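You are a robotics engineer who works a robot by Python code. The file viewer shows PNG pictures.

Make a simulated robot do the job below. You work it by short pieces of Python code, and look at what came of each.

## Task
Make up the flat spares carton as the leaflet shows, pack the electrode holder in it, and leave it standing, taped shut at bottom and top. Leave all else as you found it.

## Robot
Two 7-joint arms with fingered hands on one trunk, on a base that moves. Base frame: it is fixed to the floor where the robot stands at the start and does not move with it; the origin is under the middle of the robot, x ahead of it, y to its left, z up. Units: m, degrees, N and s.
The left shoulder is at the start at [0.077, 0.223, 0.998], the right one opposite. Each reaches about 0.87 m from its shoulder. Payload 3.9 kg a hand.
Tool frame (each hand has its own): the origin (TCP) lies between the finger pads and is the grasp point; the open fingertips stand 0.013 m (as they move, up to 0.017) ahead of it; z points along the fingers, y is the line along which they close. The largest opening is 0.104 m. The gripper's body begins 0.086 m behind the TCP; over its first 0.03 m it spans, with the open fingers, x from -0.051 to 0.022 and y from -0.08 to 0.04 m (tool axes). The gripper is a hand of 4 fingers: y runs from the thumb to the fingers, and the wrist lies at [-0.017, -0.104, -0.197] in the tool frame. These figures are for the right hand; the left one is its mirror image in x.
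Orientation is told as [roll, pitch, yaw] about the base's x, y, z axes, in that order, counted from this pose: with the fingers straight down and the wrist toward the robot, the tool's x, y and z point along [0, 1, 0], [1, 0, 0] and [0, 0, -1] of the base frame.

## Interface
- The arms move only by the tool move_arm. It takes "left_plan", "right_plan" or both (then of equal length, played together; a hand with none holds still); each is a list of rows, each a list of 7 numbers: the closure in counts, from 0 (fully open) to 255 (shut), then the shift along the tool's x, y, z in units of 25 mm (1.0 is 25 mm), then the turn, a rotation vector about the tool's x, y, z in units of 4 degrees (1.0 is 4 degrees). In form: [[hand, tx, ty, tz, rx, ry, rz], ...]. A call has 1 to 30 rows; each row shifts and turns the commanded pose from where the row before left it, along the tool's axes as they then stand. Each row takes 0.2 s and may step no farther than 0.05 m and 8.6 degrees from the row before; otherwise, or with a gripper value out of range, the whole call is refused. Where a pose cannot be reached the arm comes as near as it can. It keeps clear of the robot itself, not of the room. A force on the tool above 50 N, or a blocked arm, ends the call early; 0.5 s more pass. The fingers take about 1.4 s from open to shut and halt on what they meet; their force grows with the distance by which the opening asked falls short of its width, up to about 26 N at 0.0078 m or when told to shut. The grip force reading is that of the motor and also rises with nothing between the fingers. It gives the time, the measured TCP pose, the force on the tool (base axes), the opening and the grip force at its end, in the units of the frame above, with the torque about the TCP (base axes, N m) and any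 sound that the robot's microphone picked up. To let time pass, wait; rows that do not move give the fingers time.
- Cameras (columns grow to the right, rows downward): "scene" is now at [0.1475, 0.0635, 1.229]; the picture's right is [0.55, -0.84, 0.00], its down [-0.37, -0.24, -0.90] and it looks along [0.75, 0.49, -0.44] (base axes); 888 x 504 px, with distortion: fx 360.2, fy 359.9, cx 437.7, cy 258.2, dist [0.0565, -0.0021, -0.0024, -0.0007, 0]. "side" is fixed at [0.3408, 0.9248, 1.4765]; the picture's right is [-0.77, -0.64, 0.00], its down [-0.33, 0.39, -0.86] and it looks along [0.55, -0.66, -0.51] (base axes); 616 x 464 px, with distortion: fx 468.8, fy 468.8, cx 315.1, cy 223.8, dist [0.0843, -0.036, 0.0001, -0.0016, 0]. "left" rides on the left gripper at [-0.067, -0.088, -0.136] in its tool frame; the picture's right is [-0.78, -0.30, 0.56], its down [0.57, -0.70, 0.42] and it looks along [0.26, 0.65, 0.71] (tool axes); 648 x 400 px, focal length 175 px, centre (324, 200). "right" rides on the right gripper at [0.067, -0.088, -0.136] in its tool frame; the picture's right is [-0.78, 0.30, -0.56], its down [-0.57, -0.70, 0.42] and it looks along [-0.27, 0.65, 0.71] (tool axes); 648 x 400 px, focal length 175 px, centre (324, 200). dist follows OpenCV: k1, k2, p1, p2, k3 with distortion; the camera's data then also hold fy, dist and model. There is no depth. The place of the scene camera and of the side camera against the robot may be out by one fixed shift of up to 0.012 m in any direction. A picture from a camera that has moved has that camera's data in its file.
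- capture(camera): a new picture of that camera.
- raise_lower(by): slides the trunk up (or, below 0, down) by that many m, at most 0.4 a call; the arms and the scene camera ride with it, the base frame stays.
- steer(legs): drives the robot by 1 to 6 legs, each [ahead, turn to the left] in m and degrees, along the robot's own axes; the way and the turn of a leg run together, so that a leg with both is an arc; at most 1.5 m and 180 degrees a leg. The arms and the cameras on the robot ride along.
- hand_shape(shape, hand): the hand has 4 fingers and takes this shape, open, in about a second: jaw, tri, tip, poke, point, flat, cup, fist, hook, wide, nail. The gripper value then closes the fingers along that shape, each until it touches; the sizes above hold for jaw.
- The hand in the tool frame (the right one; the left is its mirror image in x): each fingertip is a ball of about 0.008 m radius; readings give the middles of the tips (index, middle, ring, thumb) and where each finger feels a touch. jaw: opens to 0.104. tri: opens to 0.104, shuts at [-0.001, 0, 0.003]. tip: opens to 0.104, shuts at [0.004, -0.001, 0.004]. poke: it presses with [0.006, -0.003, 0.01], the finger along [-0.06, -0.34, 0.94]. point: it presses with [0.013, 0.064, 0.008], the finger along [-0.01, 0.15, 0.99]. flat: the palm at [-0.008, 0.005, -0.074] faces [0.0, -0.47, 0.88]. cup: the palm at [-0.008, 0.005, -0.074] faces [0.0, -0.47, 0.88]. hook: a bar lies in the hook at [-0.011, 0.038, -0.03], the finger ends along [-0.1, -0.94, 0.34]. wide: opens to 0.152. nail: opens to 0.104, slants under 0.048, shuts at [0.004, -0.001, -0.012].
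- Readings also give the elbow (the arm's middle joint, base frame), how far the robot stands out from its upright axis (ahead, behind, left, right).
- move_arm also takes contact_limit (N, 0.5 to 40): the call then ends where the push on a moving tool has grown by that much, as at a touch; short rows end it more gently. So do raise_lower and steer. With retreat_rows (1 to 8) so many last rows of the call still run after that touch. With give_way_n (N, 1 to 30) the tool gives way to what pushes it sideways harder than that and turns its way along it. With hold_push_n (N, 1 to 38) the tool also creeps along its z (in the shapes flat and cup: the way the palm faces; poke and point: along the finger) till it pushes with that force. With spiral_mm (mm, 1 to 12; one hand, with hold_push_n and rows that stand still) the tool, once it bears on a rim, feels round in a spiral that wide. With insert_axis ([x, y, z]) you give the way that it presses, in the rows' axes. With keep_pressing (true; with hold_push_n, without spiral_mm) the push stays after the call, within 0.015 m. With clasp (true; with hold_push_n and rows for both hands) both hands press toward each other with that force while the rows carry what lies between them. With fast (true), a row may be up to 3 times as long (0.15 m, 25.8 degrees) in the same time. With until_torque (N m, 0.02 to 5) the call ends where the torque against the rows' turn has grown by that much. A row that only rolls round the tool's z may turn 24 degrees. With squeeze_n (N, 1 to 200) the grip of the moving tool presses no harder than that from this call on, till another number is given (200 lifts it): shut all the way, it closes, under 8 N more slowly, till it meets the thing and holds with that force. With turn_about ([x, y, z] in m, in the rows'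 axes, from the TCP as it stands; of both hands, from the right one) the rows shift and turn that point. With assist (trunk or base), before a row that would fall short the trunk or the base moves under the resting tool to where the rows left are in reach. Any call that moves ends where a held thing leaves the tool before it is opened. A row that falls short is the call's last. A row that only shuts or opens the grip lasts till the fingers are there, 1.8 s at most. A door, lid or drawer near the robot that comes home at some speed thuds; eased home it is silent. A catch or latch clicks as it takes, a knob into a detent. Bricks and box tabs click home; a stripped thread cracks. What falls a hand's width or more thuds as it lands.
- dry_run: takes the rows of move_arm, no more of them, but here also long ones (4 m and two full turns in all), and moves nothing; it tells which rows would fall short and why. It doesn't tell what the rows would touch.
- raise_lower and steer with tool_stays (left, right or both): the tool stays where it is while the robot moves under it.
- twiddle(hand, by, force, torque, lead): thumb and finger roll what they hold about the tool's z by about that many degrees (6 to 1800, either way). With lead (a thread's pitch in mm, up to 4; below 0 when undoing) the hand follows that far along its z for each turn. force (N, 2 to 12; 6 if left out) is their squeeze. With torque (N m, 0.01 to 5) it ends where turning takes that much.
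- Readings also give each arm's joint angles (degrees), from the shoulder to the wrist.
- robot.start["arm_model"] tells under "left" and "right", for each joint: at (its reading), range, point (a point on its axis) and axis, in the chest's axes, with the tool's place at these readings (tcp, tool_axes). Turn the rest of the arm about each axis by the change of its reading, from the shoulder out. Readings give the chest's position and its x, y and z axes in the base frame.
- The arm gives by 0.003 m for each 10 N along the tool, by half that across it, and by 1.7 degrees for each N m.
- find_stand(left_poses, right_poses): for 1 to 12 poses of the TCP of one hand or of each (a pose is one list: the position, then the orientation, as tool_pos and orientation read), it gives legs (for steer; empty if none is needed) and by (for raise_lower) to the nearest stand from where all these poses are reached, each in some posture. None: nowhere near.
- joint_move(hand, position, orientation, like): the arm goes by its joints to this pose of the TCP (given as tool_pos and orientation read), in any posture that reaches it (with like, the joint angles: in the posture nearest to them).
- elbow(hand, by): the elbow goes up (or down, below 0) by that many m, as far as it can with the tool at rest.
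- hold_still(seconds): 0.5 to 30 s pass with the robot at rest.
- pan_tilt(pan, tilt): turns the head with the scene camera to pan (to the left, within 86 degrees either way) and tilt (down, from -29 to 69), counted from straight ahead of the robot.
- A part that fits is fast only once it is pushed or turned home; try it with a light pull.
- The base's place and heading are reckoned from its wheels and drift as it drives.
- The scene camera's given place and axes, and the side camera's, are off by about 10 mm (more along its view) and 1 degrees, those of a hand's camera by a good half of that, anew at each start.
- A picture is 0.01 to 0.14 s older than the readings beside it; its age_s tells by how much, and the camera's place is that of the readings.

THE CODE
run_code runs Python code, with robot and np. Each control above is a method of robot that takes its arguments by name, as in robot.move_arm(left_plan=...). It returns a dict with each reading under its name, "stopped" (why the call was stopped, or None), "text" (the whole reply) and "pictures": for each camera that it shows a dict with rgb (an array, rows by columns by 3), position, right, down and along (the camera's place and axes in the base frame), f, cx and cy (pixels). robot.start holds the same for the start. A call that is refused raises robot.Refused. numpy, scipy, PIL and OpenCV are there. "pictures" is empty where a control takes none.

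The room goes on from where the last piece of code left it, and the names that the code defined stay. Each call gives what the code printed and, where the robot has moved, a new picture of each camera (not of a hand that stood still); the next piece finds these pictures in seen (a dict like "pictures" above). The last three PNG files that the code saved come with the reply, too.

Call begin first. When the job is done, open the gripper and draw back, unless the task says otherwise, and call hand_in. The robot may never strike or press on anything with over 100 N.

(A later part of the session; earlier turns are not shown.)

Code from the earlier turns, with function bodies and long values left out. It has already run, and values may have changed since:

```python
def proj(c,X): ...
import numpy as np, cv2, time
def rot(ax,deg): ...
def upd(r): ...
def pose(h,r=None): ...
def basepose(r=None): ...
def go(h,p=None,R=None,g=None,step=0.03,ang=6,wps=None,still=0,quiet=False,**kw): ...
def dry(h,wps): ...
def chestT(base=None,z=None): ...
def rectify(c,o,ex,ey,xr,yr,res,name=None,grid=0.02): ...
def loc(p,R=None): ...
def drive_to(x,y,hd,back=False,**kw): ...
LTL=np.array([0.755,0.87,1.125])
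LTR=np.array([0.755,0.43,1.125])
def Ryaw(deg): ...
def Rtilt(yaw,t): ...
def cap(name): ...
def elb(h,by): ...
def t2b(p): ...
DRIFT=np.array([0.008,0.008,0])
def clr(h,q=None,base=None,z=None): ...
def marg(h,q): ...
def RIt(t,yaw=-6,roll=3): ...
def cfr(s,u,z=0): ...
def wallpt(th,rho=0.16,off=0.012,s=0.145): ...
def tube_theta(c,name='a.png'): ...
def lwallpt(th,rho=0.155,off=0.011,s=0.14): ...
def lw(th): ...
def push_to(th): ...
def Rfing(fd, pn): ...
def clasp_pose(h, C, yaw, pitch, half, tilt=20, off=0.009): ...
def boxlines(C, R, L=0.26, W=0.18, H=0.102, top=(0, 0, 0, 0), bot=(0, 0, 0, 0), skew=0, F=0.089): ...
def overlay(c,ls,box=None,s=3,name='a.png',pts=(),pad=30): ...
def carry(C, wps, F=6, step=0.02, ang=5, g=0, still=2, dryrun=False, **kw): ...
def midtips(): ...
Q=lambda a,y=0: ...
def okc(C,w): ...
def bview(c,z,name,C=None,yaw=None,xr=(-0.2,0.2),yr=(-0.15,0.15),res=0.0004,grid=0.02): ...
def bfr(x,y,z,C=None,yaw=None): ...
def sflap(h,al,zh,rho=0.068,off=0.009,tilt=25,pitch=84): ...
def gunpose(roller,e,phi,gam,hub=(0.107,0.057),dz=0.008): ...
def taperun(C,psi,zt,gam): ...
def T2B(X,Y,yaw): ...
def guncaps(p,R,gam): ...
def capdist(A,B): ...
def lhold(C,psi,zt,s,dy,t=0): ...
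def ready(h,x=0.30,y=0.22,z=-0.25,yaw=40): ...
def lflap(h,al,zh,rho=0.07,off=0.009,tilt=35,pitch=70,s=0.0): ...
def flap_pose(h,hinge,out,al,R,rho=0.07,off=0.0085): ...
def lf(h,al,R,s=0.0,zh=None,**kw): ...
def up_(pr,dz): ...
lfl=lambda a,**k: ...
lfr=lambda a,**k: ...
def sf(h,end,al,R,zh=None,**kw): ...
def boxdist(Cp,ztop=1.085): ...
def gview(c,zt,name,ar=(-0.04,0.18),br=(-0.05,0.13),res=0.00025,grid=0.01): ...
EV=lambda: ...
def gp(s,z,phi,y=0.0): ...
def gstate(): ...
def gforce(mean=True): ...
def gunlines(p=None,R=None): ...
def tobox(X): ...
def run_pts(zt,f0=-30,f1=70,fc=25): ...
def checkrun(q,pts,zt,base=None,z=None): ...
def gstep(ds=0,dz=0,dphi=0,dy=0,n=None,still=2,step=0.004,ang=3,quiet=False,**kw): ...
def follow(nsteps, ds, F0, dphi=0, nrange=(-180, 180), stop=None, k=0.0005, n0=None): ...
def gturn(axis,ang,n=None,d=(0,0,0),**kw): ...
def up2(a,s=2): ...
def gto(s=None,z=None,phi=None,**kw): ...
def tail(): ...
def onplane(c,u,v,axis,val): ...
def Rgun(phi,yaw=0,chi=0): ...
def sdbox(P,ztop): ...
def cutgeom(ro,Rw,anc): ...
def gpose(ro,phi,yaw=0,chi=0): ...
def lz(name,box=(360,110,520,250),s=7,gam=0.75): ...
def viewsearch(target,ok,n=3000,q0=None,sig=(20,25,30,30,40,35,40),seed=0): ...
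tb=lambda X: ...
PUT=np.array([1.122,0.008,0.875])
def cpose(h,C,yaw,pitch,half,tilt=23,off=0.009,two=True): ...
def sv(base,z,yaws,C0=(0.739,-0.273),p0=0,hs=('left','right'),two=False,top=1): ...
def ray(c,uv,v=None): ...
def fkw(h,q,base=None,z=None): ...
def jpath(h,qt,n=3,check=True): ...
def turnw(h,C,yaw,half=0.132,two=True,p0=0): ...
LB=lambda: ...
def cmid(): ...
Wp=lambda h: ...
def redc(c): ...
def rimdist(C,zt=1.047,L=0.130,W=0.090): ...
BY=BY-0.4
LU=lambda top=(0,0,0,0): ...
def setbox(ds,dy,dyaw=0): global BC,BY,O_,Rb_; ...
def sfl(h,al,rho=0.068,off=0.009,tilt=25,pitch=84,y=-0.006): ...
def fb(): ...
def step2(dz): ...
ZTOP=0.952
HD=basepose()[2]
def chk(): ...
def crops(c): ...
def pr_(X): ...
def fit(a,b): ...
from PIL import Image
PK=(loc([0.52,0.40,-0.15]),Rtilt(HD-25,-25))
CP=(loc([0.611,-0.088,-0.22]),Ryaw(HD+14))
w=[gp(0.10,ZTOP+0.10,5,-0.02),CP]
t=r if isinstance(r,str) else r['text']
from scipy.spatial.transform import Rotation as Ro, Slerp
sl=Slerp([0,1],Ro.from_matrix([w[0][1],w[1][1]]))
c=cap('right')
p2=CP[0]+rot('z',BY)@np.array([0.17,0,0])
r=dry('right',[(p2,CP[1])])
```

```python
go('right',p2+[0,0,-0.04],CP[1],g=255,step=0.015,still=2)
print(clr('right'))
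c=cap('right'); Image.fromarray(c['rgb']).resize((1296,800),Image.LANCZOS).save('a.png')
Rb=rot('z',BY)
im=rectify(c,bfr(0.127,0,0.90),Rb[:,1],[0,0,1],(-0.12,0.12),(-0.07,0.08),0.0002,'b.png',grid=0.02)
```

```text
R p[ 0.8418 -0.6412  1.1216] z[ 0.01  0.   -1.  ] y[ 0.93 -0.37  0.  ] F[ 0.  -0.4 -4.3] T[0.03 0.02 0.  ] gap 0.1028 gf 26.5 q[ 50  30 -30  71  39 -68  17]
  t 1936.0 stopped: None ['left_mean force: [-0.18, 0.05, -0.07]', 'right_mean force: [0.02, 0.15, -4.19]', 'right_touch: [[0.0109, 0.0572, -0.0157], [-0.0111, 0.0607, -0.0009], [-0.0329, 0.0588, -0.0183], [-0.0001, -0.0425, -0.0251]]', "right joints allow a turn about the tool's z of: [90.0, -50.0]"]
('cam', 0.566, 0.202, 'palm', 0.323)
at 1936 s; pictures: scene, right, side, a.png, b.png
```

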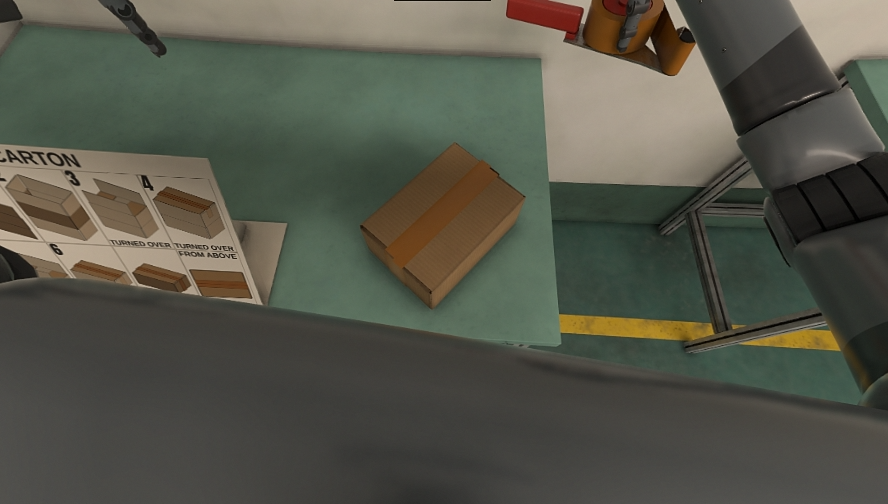

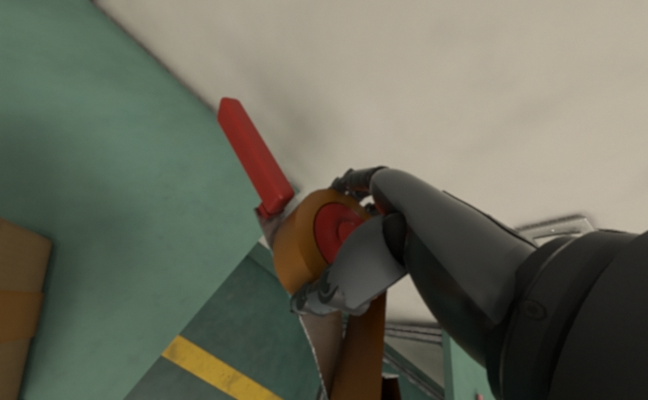

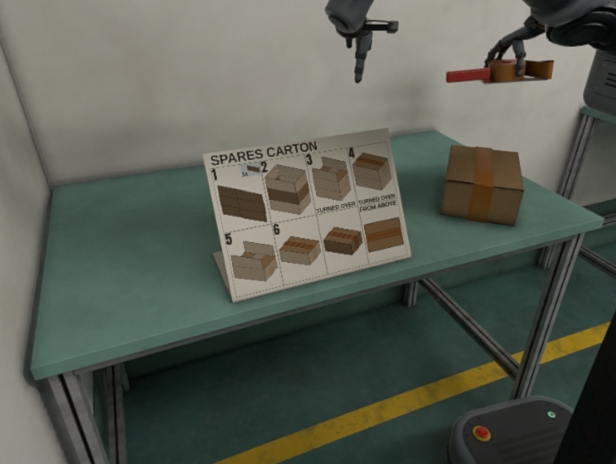

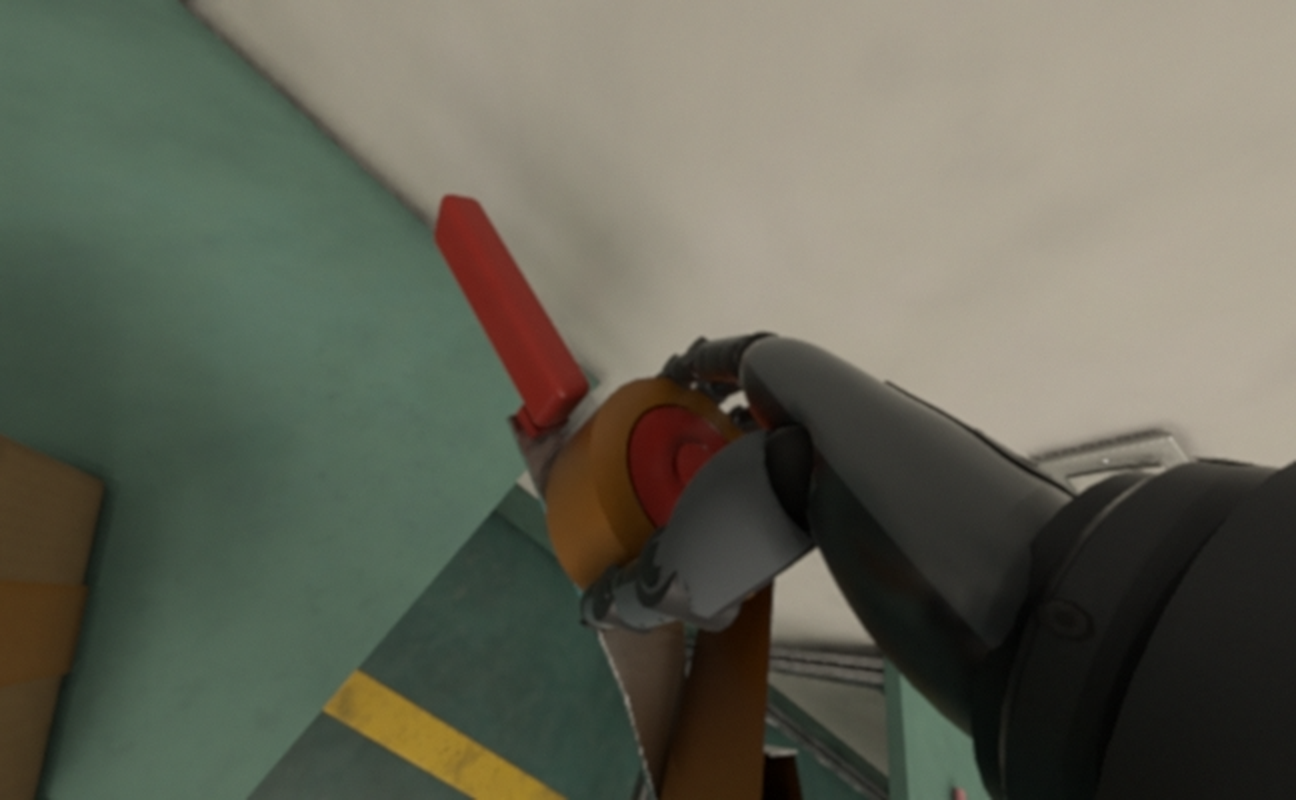

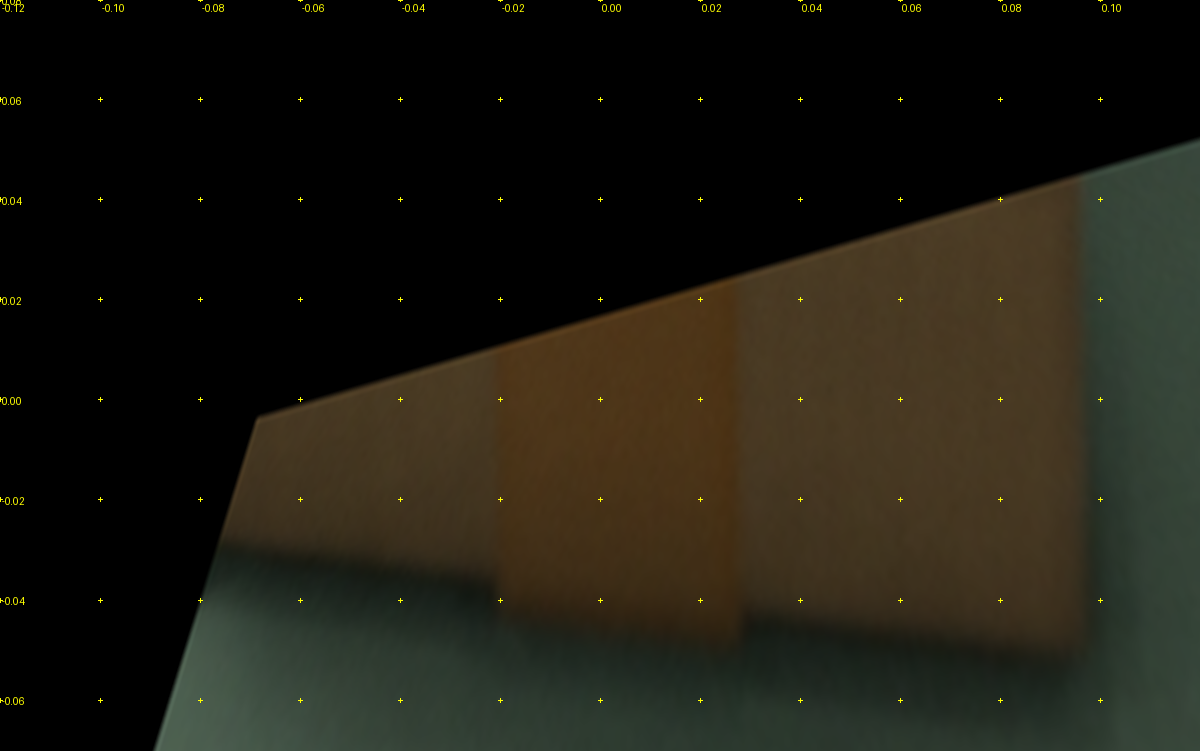

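```python
p,R=pose('right'); cam=p+R@np.array([0.067,-0.088,-0.136])
dR=rot('z',28); p3=cam+dR@(p-cam)+[0,0,0.0]; R3=dR@R
r=dry('right',[(p3,R3)]); t=r if isinstance(r,str) else r['text']; print(t)
if 'every row is in reach' in t:
    go('right',p3,R3,g=255,step=0.015,ang=3,still=2); print(clr('right'))
c=cap('right'); Image.fromarray(c['rgb']).resize((1296,800),Image.LANCZOS).save('a.png')
im=rectify(c,bfr(0.127,0,0.90),Rb[:,1],[0,0,1],(-0.12,0.12),(-0.07,0.10),0.0002,'b.png',grid=0.02)
```

```text
every row is in reach
right fingertips at the last pose, as now bent (base frame): [[0.941, -0.582, 1.123], [0.946, -0.606, 1.123], [0.945, -0.63, 1.123], [0.829, -0.609, 1.12]]
R p[ 0.8788 -0.6007  1.1224] z[-0.  0. -1.] y[0.99 0.11 0.  ] F[ 0.5 -0.4 -2.9] T[-0.03  0.03  0.03] gap 0.1029 gf 26.2 q[ 59  25 -30  57  58 -66 -17]
  t 1938.9 stopped: None ['left_mean force: [0.01, -0.01, -0.17]', 'right_mean force: [-0.05, 0.4, -4.16]', 'right_touch: [[0.0104, 0.0574, -0.0155], [-0.0105, 0.0616, -0.0014], [-0.0329, 0.0575, -0.0186], [-0.0005, -0.0419, -0.0249]]', "right joints allow a turn about the tool's z of: [100.0, -20.0]"]
('cam', 0.564, 0.187, 'palm', 0.319)
at 1939 s; pictures: scene, right, side, a.png, b.png
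```

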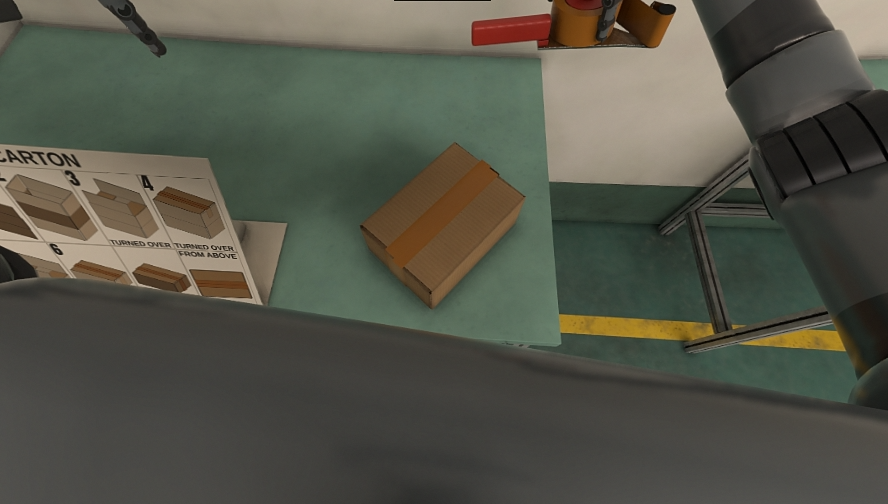

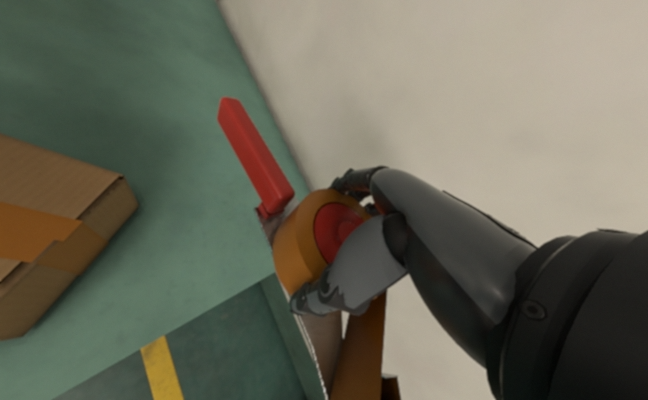

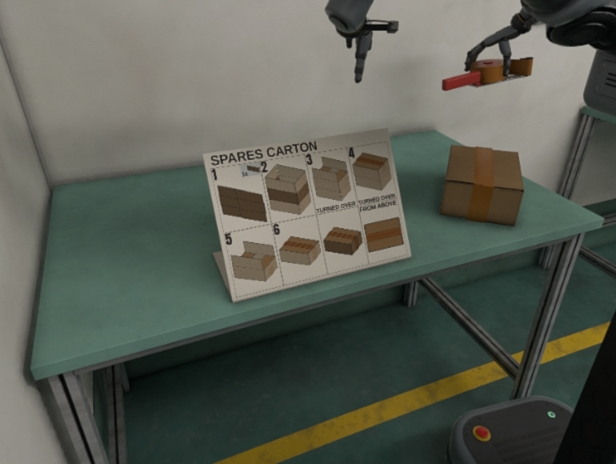

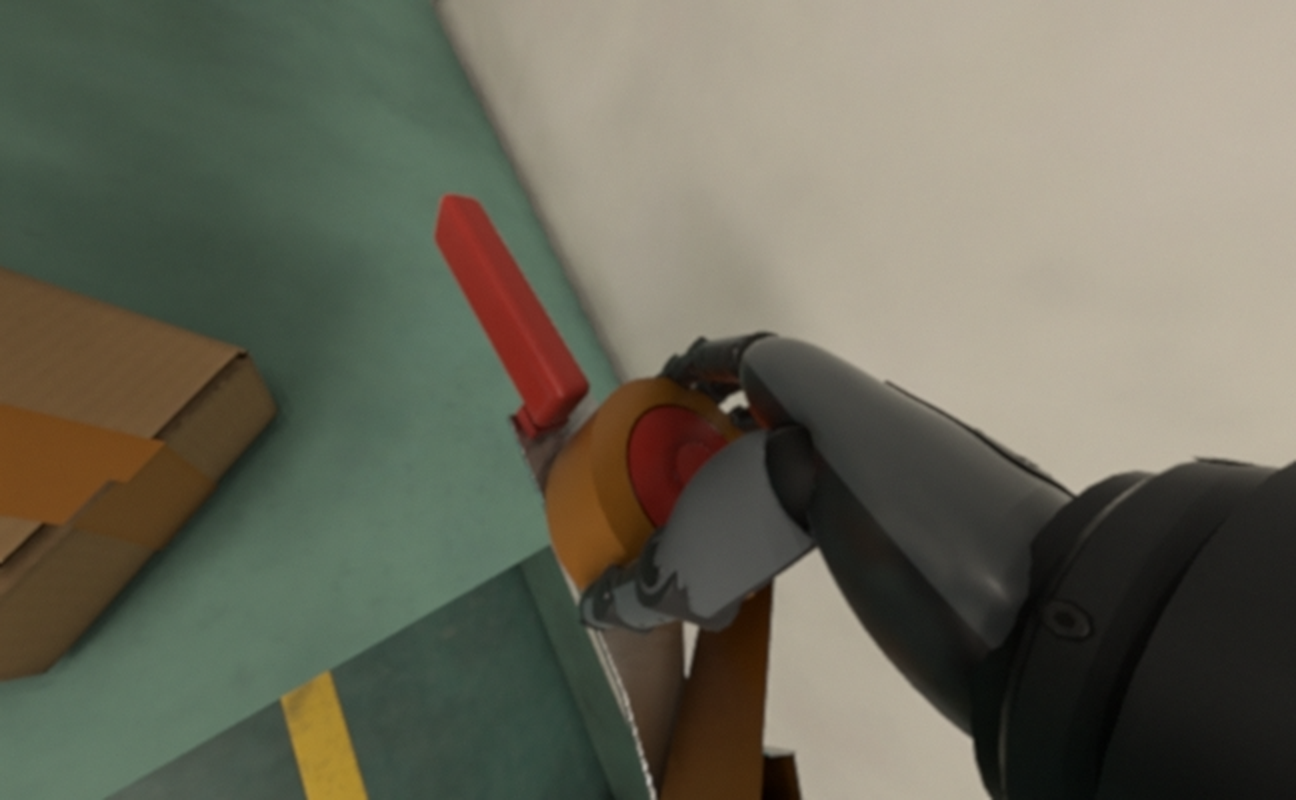

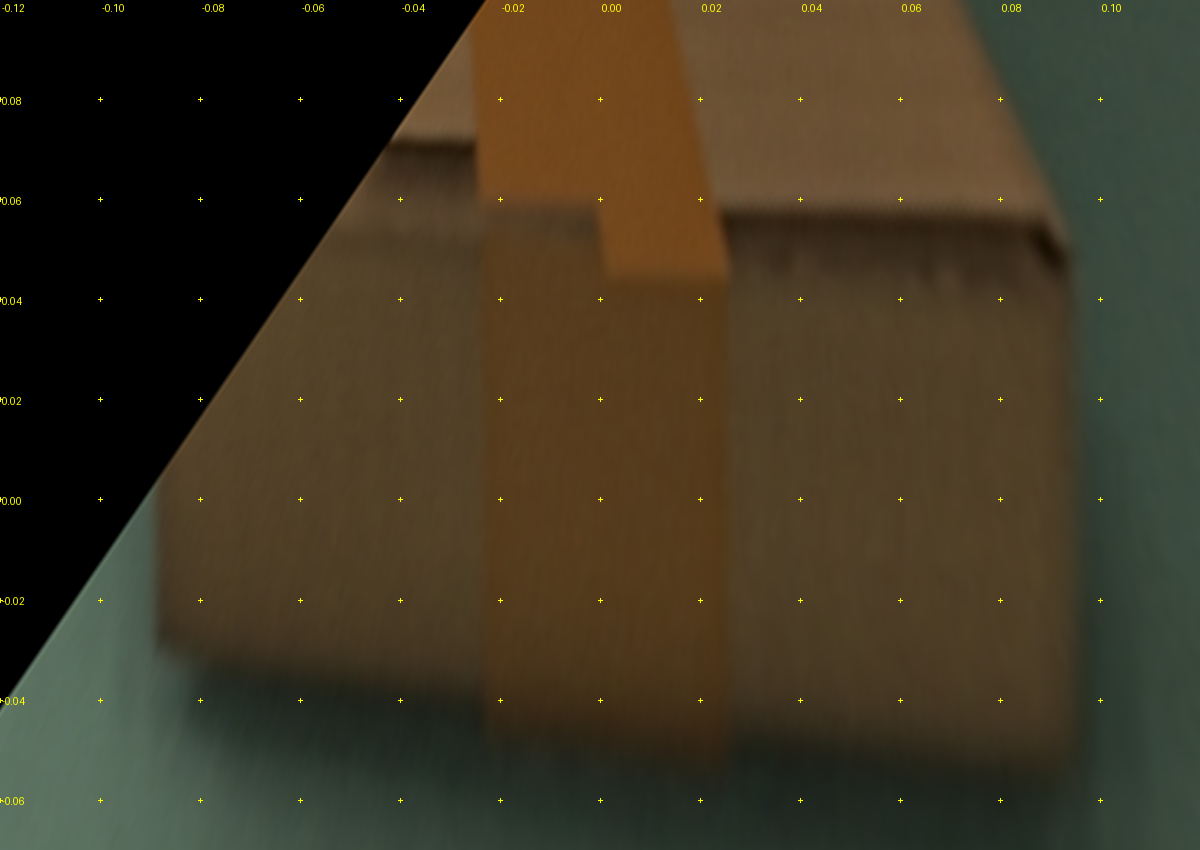

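```python
go('right',p2+[0,0,-0.04],CP[1],g=255,step=0.015,ang=3)
go('right',*CP,g=255,step=0.015,ang=3,still=1)
r=upd(robot.raise_lower(by=0.08)); print(r['stopped'],chestT()[0])
print(clr('left'),clr('right'),basepose())
# clearances along the planned drive
b0=basepose(); a=np.degrees(np.arctan2(0.066-b0[1],0.5-b0[0])); print(a)
for bb in [(b0[0],b0[1],h) for h in np.linspace(b0[2],a,7)]+[(b0[0]+(0.5-b0[0])*t,b0[1]+(0.066-b0[1])*t,a) for t in (0.5,1)]+[(0.5,0.066,h) for h in np.linspace(a,5,3)]:
    print(np.round(bb,3),clr('left',base=np.array(bb)),clr('right',base=np.array(bb)))
```

```text
R p[ 0.8417 -0.645   1.1187] z[-0.  0. -1.] y[ 0.93 -0.36 -0.  ] F[ 0.5 -0.3 -3.4] T[ 0.04 -0.01  0.02] gap 0.1028 gf 26.0 q[ 51  30 -30  70  39 -67  17]
  t 1941.4 stopped: None ['right_touch: [[0.0107, 0.0568, -0.016], [-0.0095, 0.061, -0.0011], [-0.0328, 0.0577, -0.018], [-0.0003, -0.0412, -0.0254]]', "right joints allow a turn about the tool's z of: [80.0, -50.0]"]
R p[ 0.778  -0.4842  1.1615] z[-0.  0. -1.] y[ 0.93 -0.37 -0.  ] F[ 0.6  1.3 -3.7] T[ 0.02  0.01 -0.01] gap 0.103 gf 26.9 q[ 38  32 -33 110  29 -88  38]
  t 1944.5 stopped: None ['right_touch: [[0.0107, 0.0564, -0.0163], [-0.0104, 0.0614, -0.0009], [-0.0332, 0.0578, -0.0182], [0.0003, -0.042, -0.0239]]', "right joints allow a turn about the tool's z of: [50.0, -200.0]"]
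None [ 0.329  -0.061   1.4596]
('palm', 0.241, 0.389, 'palm', 0.509) ('cam', 0.476, 0.332, 'upper', 0.392) [  0.329  -0.061 -35.1  ]
36.60090535214754
[  0.329  -0.061 -35.1  ] ('palm', 0.241, 0.389, 'palm', 0.509) ('cam', 0.476, 0.332, 'upper', 0.392)
[  0.329  -0.061 -23.15 ] ('palm', 0.236, 0.472, 'palm', 0.509) ('cam', 0.392, 0.31, 'upper', 0.378)
[  0.329  -0.061 -11.2  ] ('palm', 0.242, 0.474, 'palm', 0.509) ('cam', 0.314, 0.315, 'upper', 0.37)
[ 0.329 -0.061  0.75 ] ('palm', 0.286, 0.442, 'palm', 0.511) ('palm', 0.247, 0.348, 'upper', 0.369)
[ 0.329 -0.061 12.701] ('palm', 0.371, 0.407, 'palm', 0.525) ('palm', 0.194, 0.408, 'upper', 0.369)
[ 0.329 -0.061 24.651] ('palm', 0.481, 0.396, 'palm', 0.57) ('palm', 0.164, 0.491, 'upper', 0.369)
[ 0.329 -0.061 36.601] ('palm', 0.602, 0.413, 'palm', 0.64) ('elbow', 0.168, 0.509, 'upper', 0.369)
[ 0.414  0.003 36.601] ('palm', 0.56, 0.316, 'palm', 0.614) ('elbow', 0.13, 0.425, 'upper', 0.369)
[ 0.5    0.066 36.601] ('palm', 0.526, 0.22, 'palm', 0.591) ('upper', 0.12, 0.329, 'upper', 0.369)
[ 0.5    0.066 36.601] ('palm', 0.526, 0.22, 'palm', 0.591) ('upper', 0.12, 0.329, 'upper', 0.369)
[ 0.5    0.066 20.8  ] ('palm', 0.383, 0.204, 'palm', 0.525) ('elbow', 0.157, 0.371, 'upper', 0.369)
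[0.5   0.066 5.   ] ('palm', 0.27, 0.237, 'palm', 0.51) ('elbow', 0.211, 0.275, 'upper', 0.369)
at 1946 s; pictures: scene, right, left, side
```

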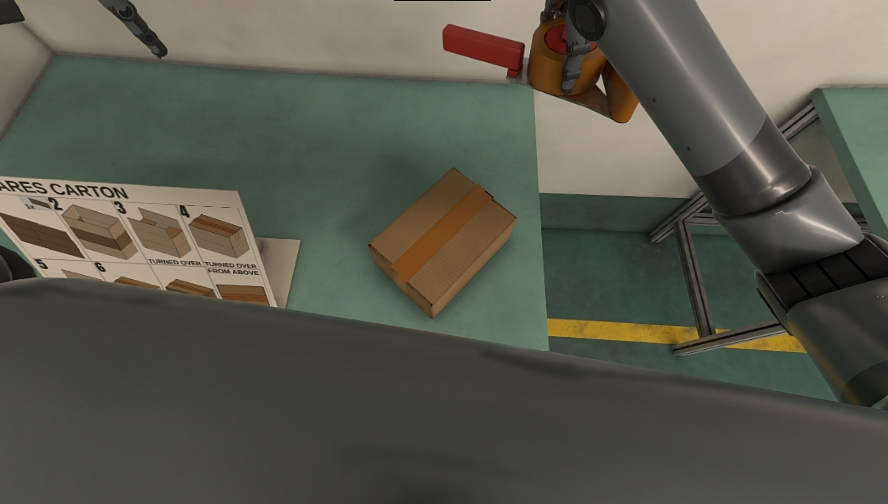

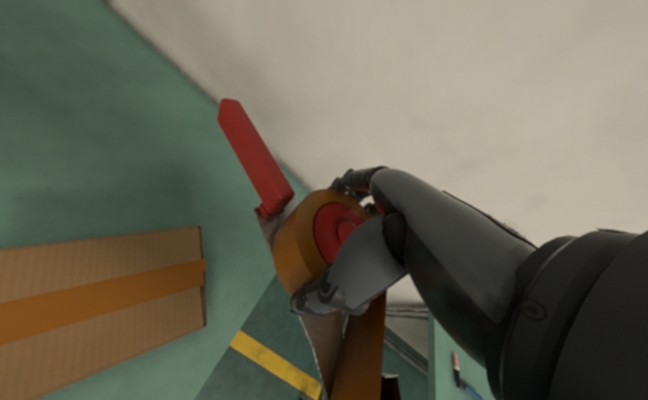

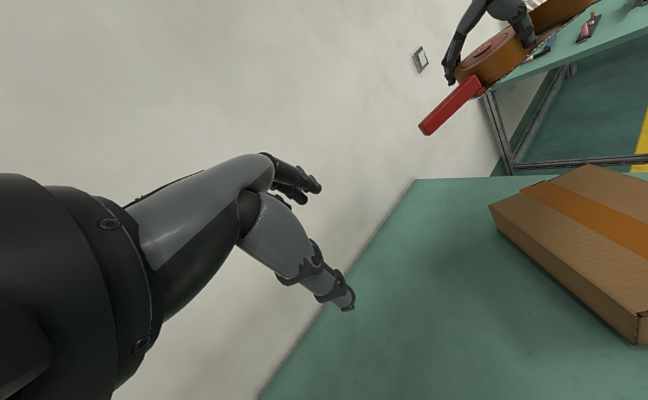

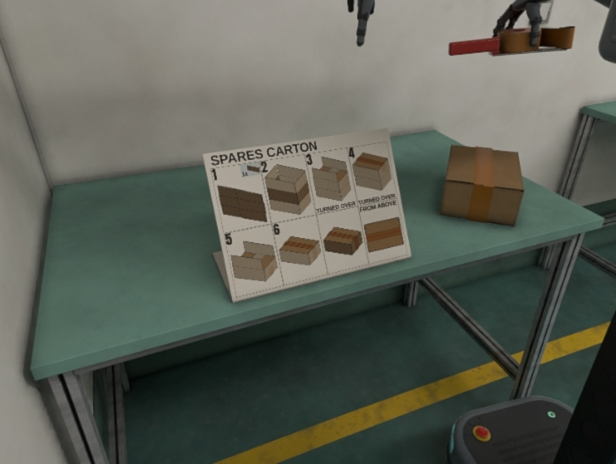

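```python
G=guncaps(*pose('right'),55); print(LTL,LTR,min(min(x[2],y[2])-r_ for x,y,r_ in G.values()))
drive_to(0.500,0.066,5)
r=upd(robot.raise_lower(by=-0.045)); print(r['stopped'],chestT()[0])
print(clr('left'),clr('right'),pose('right')[0])
c=cap('scene'); Image.fromarray(c['rgb']).resize((1776,1008),Image.LANCZOS).save('c.png')
```

```text
[0.755 0.87  1.125] [0.755 0.43  1.125] 1.1660948188592735
[[0, 71.70090535214754], [0.21300234740490537, 0], [0, -31.60090535214755]] [0.5002 0.0725 6.1   ] None ['right_touch: [[0.0108, 0.0582, -0.0156], [-0.0105, 0.0602, -0.0006], [-0.0332, 0.0582, -0.0186], [-0.0004, -0.0417, -0.0236]]']
None [0.5002 0.0725 1.416 ]
('palm', 0.243, 0.227, 'palm', 0.468) ('fore', 0.172, 0.283, 'upper', 0.326) [1.1125 0.0442 1.196 ]
at 1954 s; pictures: scene, right, left, side, c.png
```

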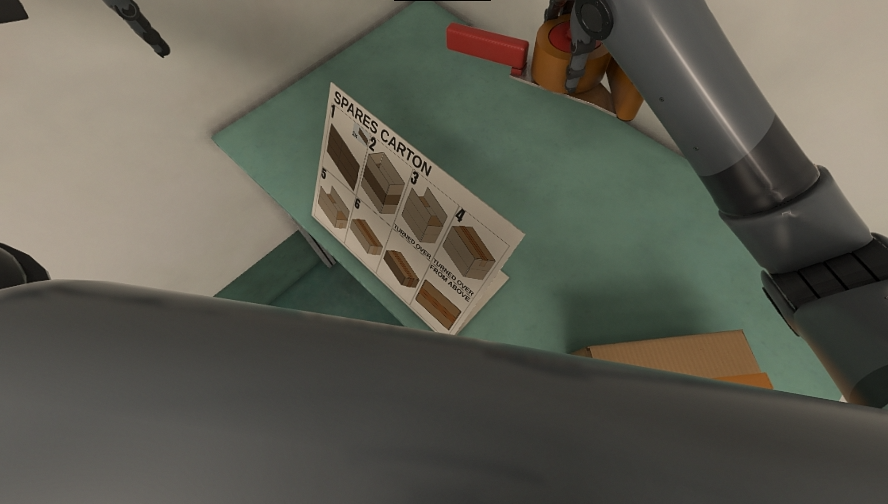

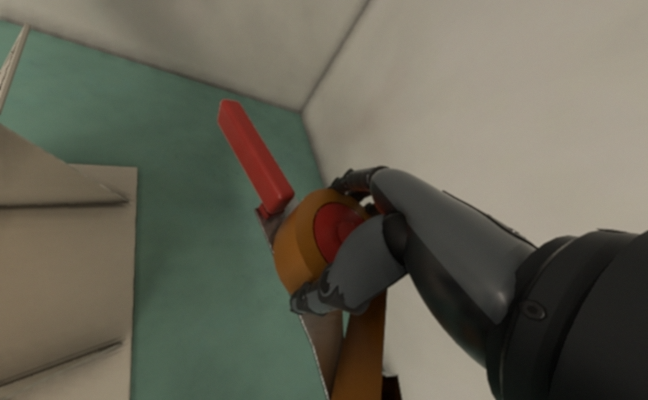

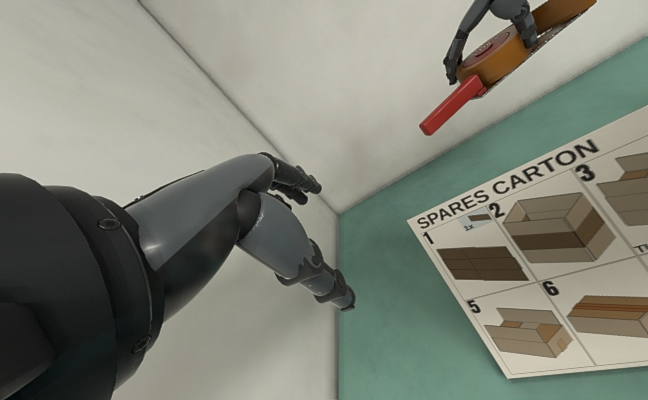

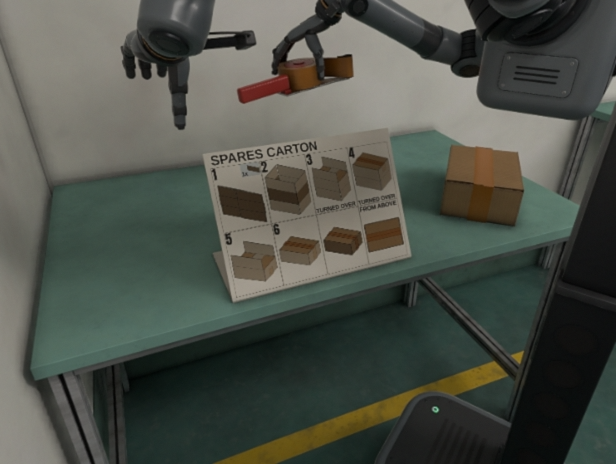

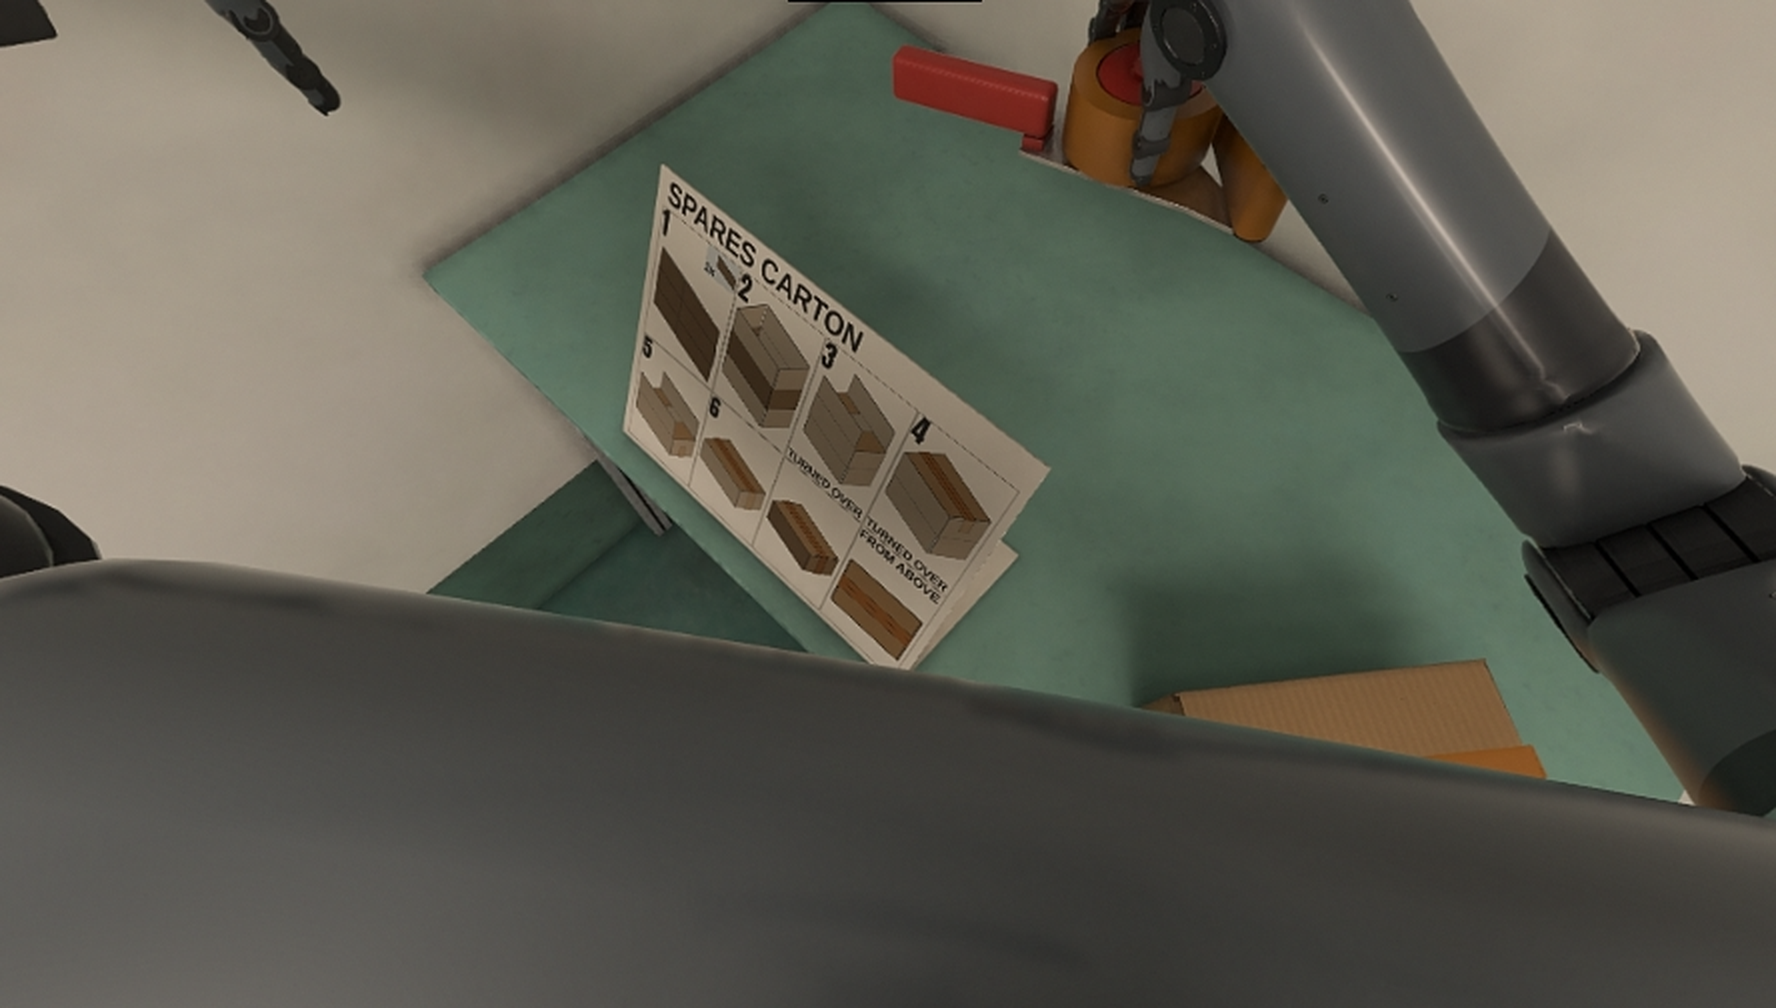

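```python
c=cap('scene'); print(proj(c,t2b(LTL-DRIFT)),proj(c,t2b(LTR-DRIFT)),'seen (331,82) (525,234)')
c=cap('left'); print(proj(c,t2b(LTL-DRIFT)),'seen (407,218)')
RP=Ryaw(19)@rot('x',-2.6)
r=dry('right',[(PUT+[0,0,0.2],RP),(PUT+[0,0,0.1],RP),(PUT,RP)]); print(r if isinstance(r,str) else r['text'])
go('right',PUT+[0,0,0.20],RP,g=255,step=0.015,ang=3); print(clr('right'))
elb('right',0.12); print(clr('right'))
```

```text
[[323.535   90.7865]] [[530.9621 249.4572]] seen (331,82) (525,234)
[[403.7026 219.4181]] seen (407,218)
every row is in reach
right fingertips at the last pose, as now bent (base frame): [[1.18, 0.04, 0.879], [1.19, 0.018, 0.879], [1.194, -0.006, 0.879], [1.076, -0.01, 0.87]]
R p[1.1229 0.0065 1.0747] z[ 0.04  0.01 -1.  ] y[0.94 0.33 0.04] F[-0.3 -0.1 -3.5] T[ 0.02  0.03 -0.02] gap 0.1024 gf 25.8 q[ 25  34 -37 104  21 -68  35]
  t 1956.5 stopped: None ['right_touch: [[0.0107, 0.0579, -0.0153], [-0.0108, 0.0603, -0.0015], [-0.0331, 0.0579, -0.018], [-0.0006, -0.042, -0.0239]]', "right joints allow a turn about the tool's z of: [110.0, -150.0]"]
('fore', 0.111, 0.26, 'palm', 0.272)
elbow [ 0.8152 -0.3175  1.324 ] [ 48.  57. -69. 107.  31. -53.  62.] ['right_touch: [[0.0112, 0.0574, -0.0154], [-0.0113, 0.0603, -0.0011], [-0.0331, 0.0589, -0.0177], [0.0002, -0.0421, -0.0236]]']
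('fore', 0.121, 0.26, 'palm', 0.273)
at 1958 s; pictures: scene, right, side
```

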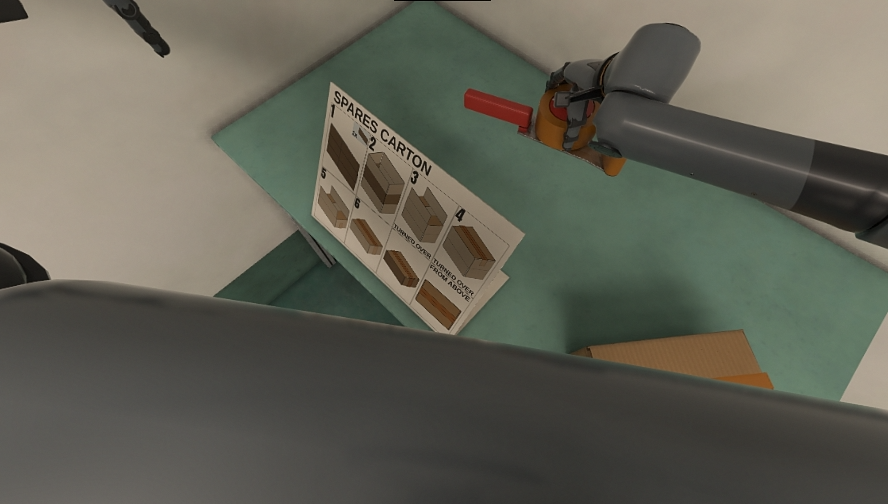

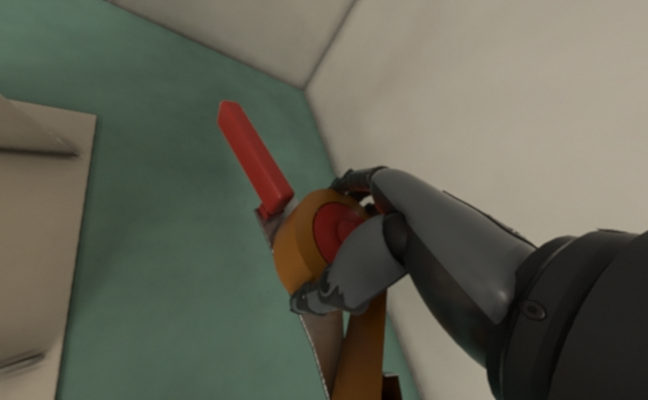

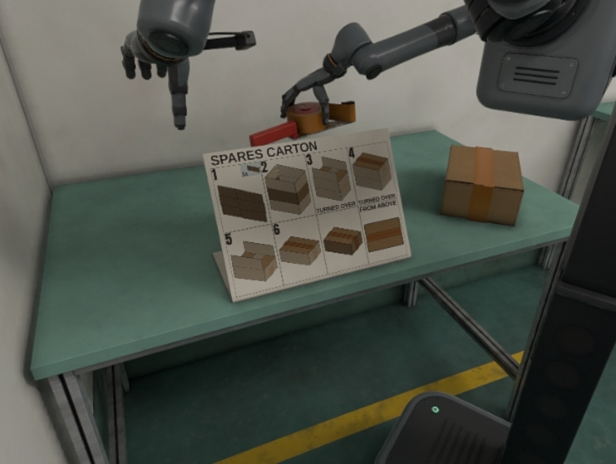

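```python
go('right',PUT+[0,0,0.10],RP,g=255,step=0.012,contact_limit=6); print(clr('right'))
go('right',PUT+[0,0,0.03],RP,g=255,step=0.008,still=2,contact_limit=6); print(clr('right'))
c=cap('scene'); Image.fromarray(c['rgb'][100:330,400:720]).resize((1280,920),Image.LANCZOS).save('c.png')
c=cap('right'); Image.fromarray(c['rgb']).resize((1296,800),Image.LANCZOS).save('a.png')
```

```text
R p[1.1213 0.008  0.9769] z[ 0.05  0.02 -1.  ] y[0.94 0.33 0.05] F[ 0.5 -1.  -4.2] T[-0.03 -0.01  0.01] gap 0.1018 gf 26.0 q[ 41  48 -72  93  19 -44  66]
  t 1962.3 stopped: None ['right_touch: [[0.0126, 0.0582, -0.0139], [-0.0105, 0.0605, -0.0016], [-0.0329, 0.058, -0.0179], [0.0001, -0.042, -0.0226]]', "right joints allow a turn about the tool's z of: [130.0, -30.0]"]
('fore', 0.081, 0.262, 'palm', 0.173)
R p[1.123  0.0079 0.9021] z[ 0.04  0.01 -1.  ] y[0.95 0.32 0.04] F[-0.1  0.9 -4.6] T[-0.01  0.01  0.02] gap 0.102 gf 26.0 q[ 37  40 -73  79  12 -36  68]
  t 1966.1 stopped: None ['left_mean force: [0.17, 0.2, -0.38]', 'right_mean force: [0.2, 0.24, -4.34]', 'right_touch: [[0.0111, 0.0578, -0.0133], [-0.0111, 0.0621, -0.0015], [-0.0333, 0.058, -0.0178], [-0.0004, -0.0425, -0.0231]]', "right joints allow a turn about the tool's z of: [110.0, -80.0]"]
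('fore', 0.091, 0.261, 'palm', 0.1)
at 1966 s; pictures: scene, right, side, c.png, a.png
```

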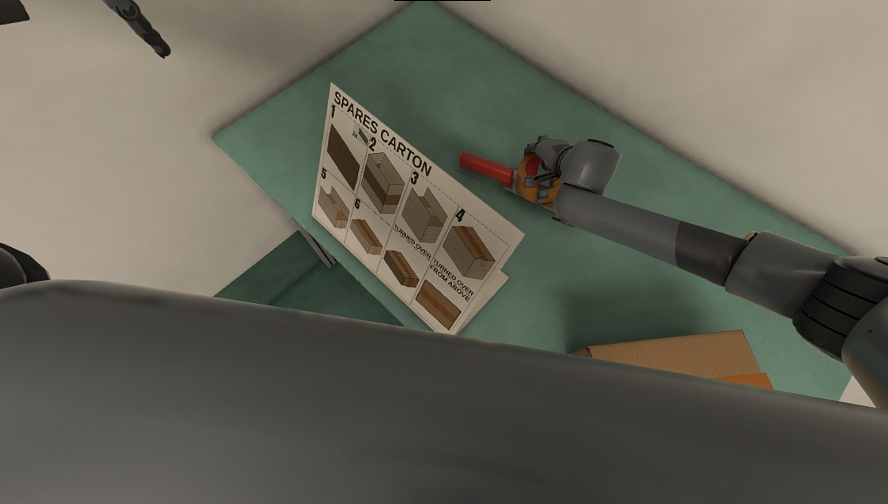

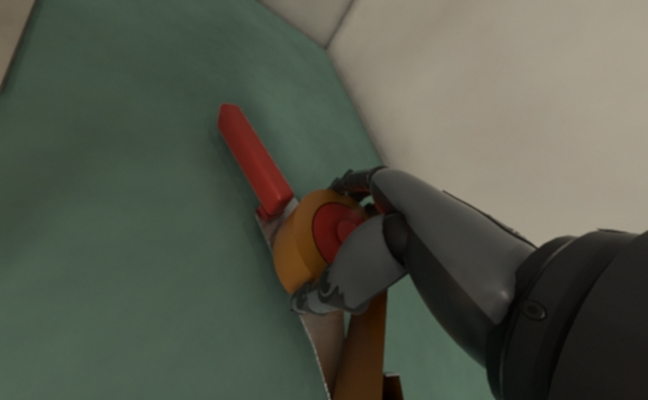

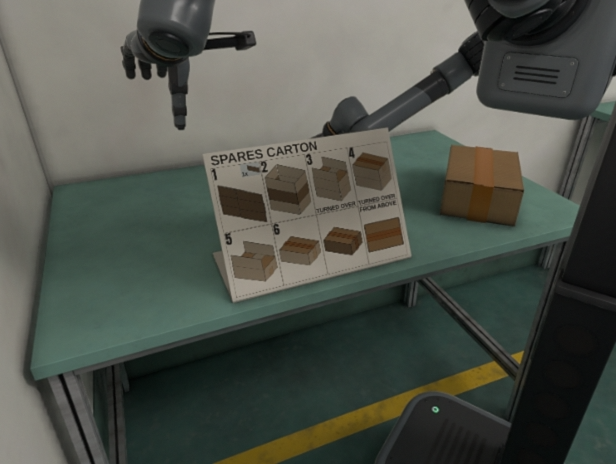

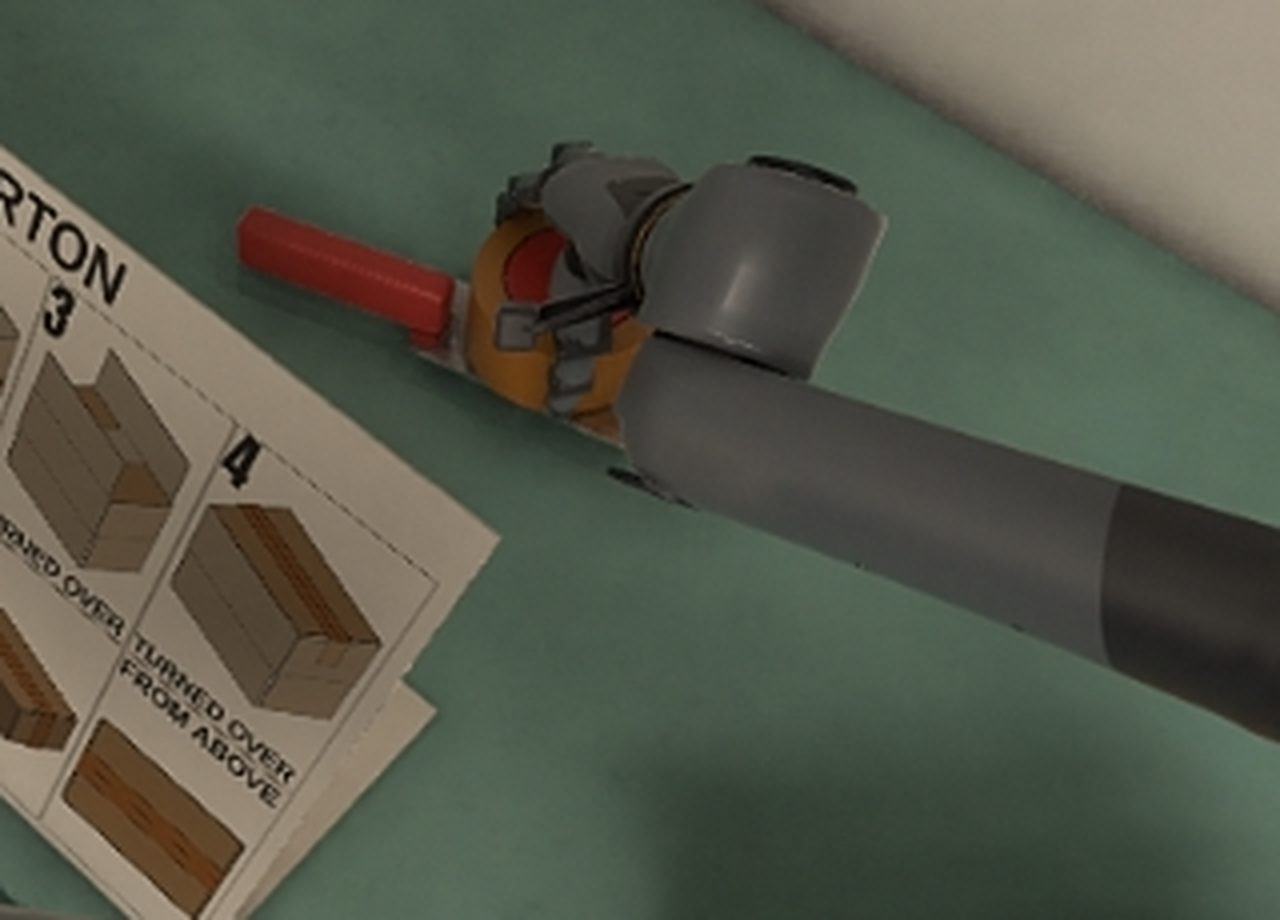

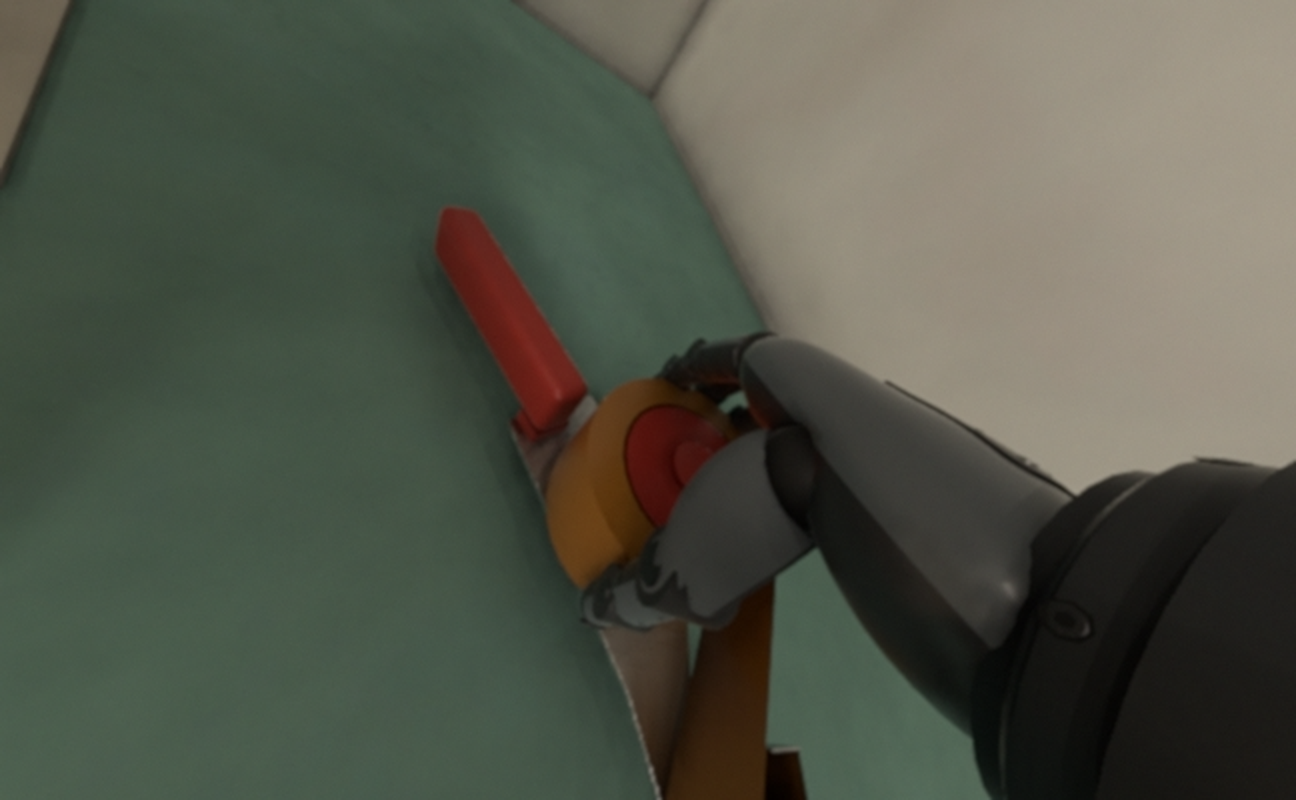

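```python
go('right',PUT+[0,0,-0.002],RP,g=255,step=0.003,contact_limit=5)
r=upd(robot.move_arm(right_plan=[[255,0,0,0,0,0,0]]*3)); print(pose('right')[0],r['right_mean force'],r['right_torque'])
c=cap('right'); Image.fromarray(c['rgb']).resize((1296,800),Image.LANCZOS).save('a.png')
```

```text
R p[1.1228 0.0079 0.8894] z[ 0.05  0.02 -1.  ] y[0.95 0.32 0.05] F[-0.1 -0.5 -2.7] T[ 0.1  -0.02  0.01] gap 0.1021 gf 26.5 q[ 36  38 -73  75  11 -34  68]
  t 1968.1 stopped: stopped in row 8 (right hand): the force on the tool changed by as much as was asked; the commanded pose now lies on the row's line, as far along as the tool got ['right_touch: [[0.0125, 0.0584, -0.014], [-0.0109, 0.0615, -0.0007], [-0.0321, 0.0576, -0.0164], [-0.0001, -0.0417, -0.023]]', "right joints allow a turn about the tool's z of: [100.0, -80.0]", "stopped in row 8 (right hand): the force on the tool changed by as much as was asked; the commanded pose now lies on the row's line, as far along as the tool got"]
[1.1229 0.008  0.8895] [-0.35, -0.75, -1.95] [0.07, -0.03, 0.01]
at 1969 s; pictures: scene, right, side, a.png
```

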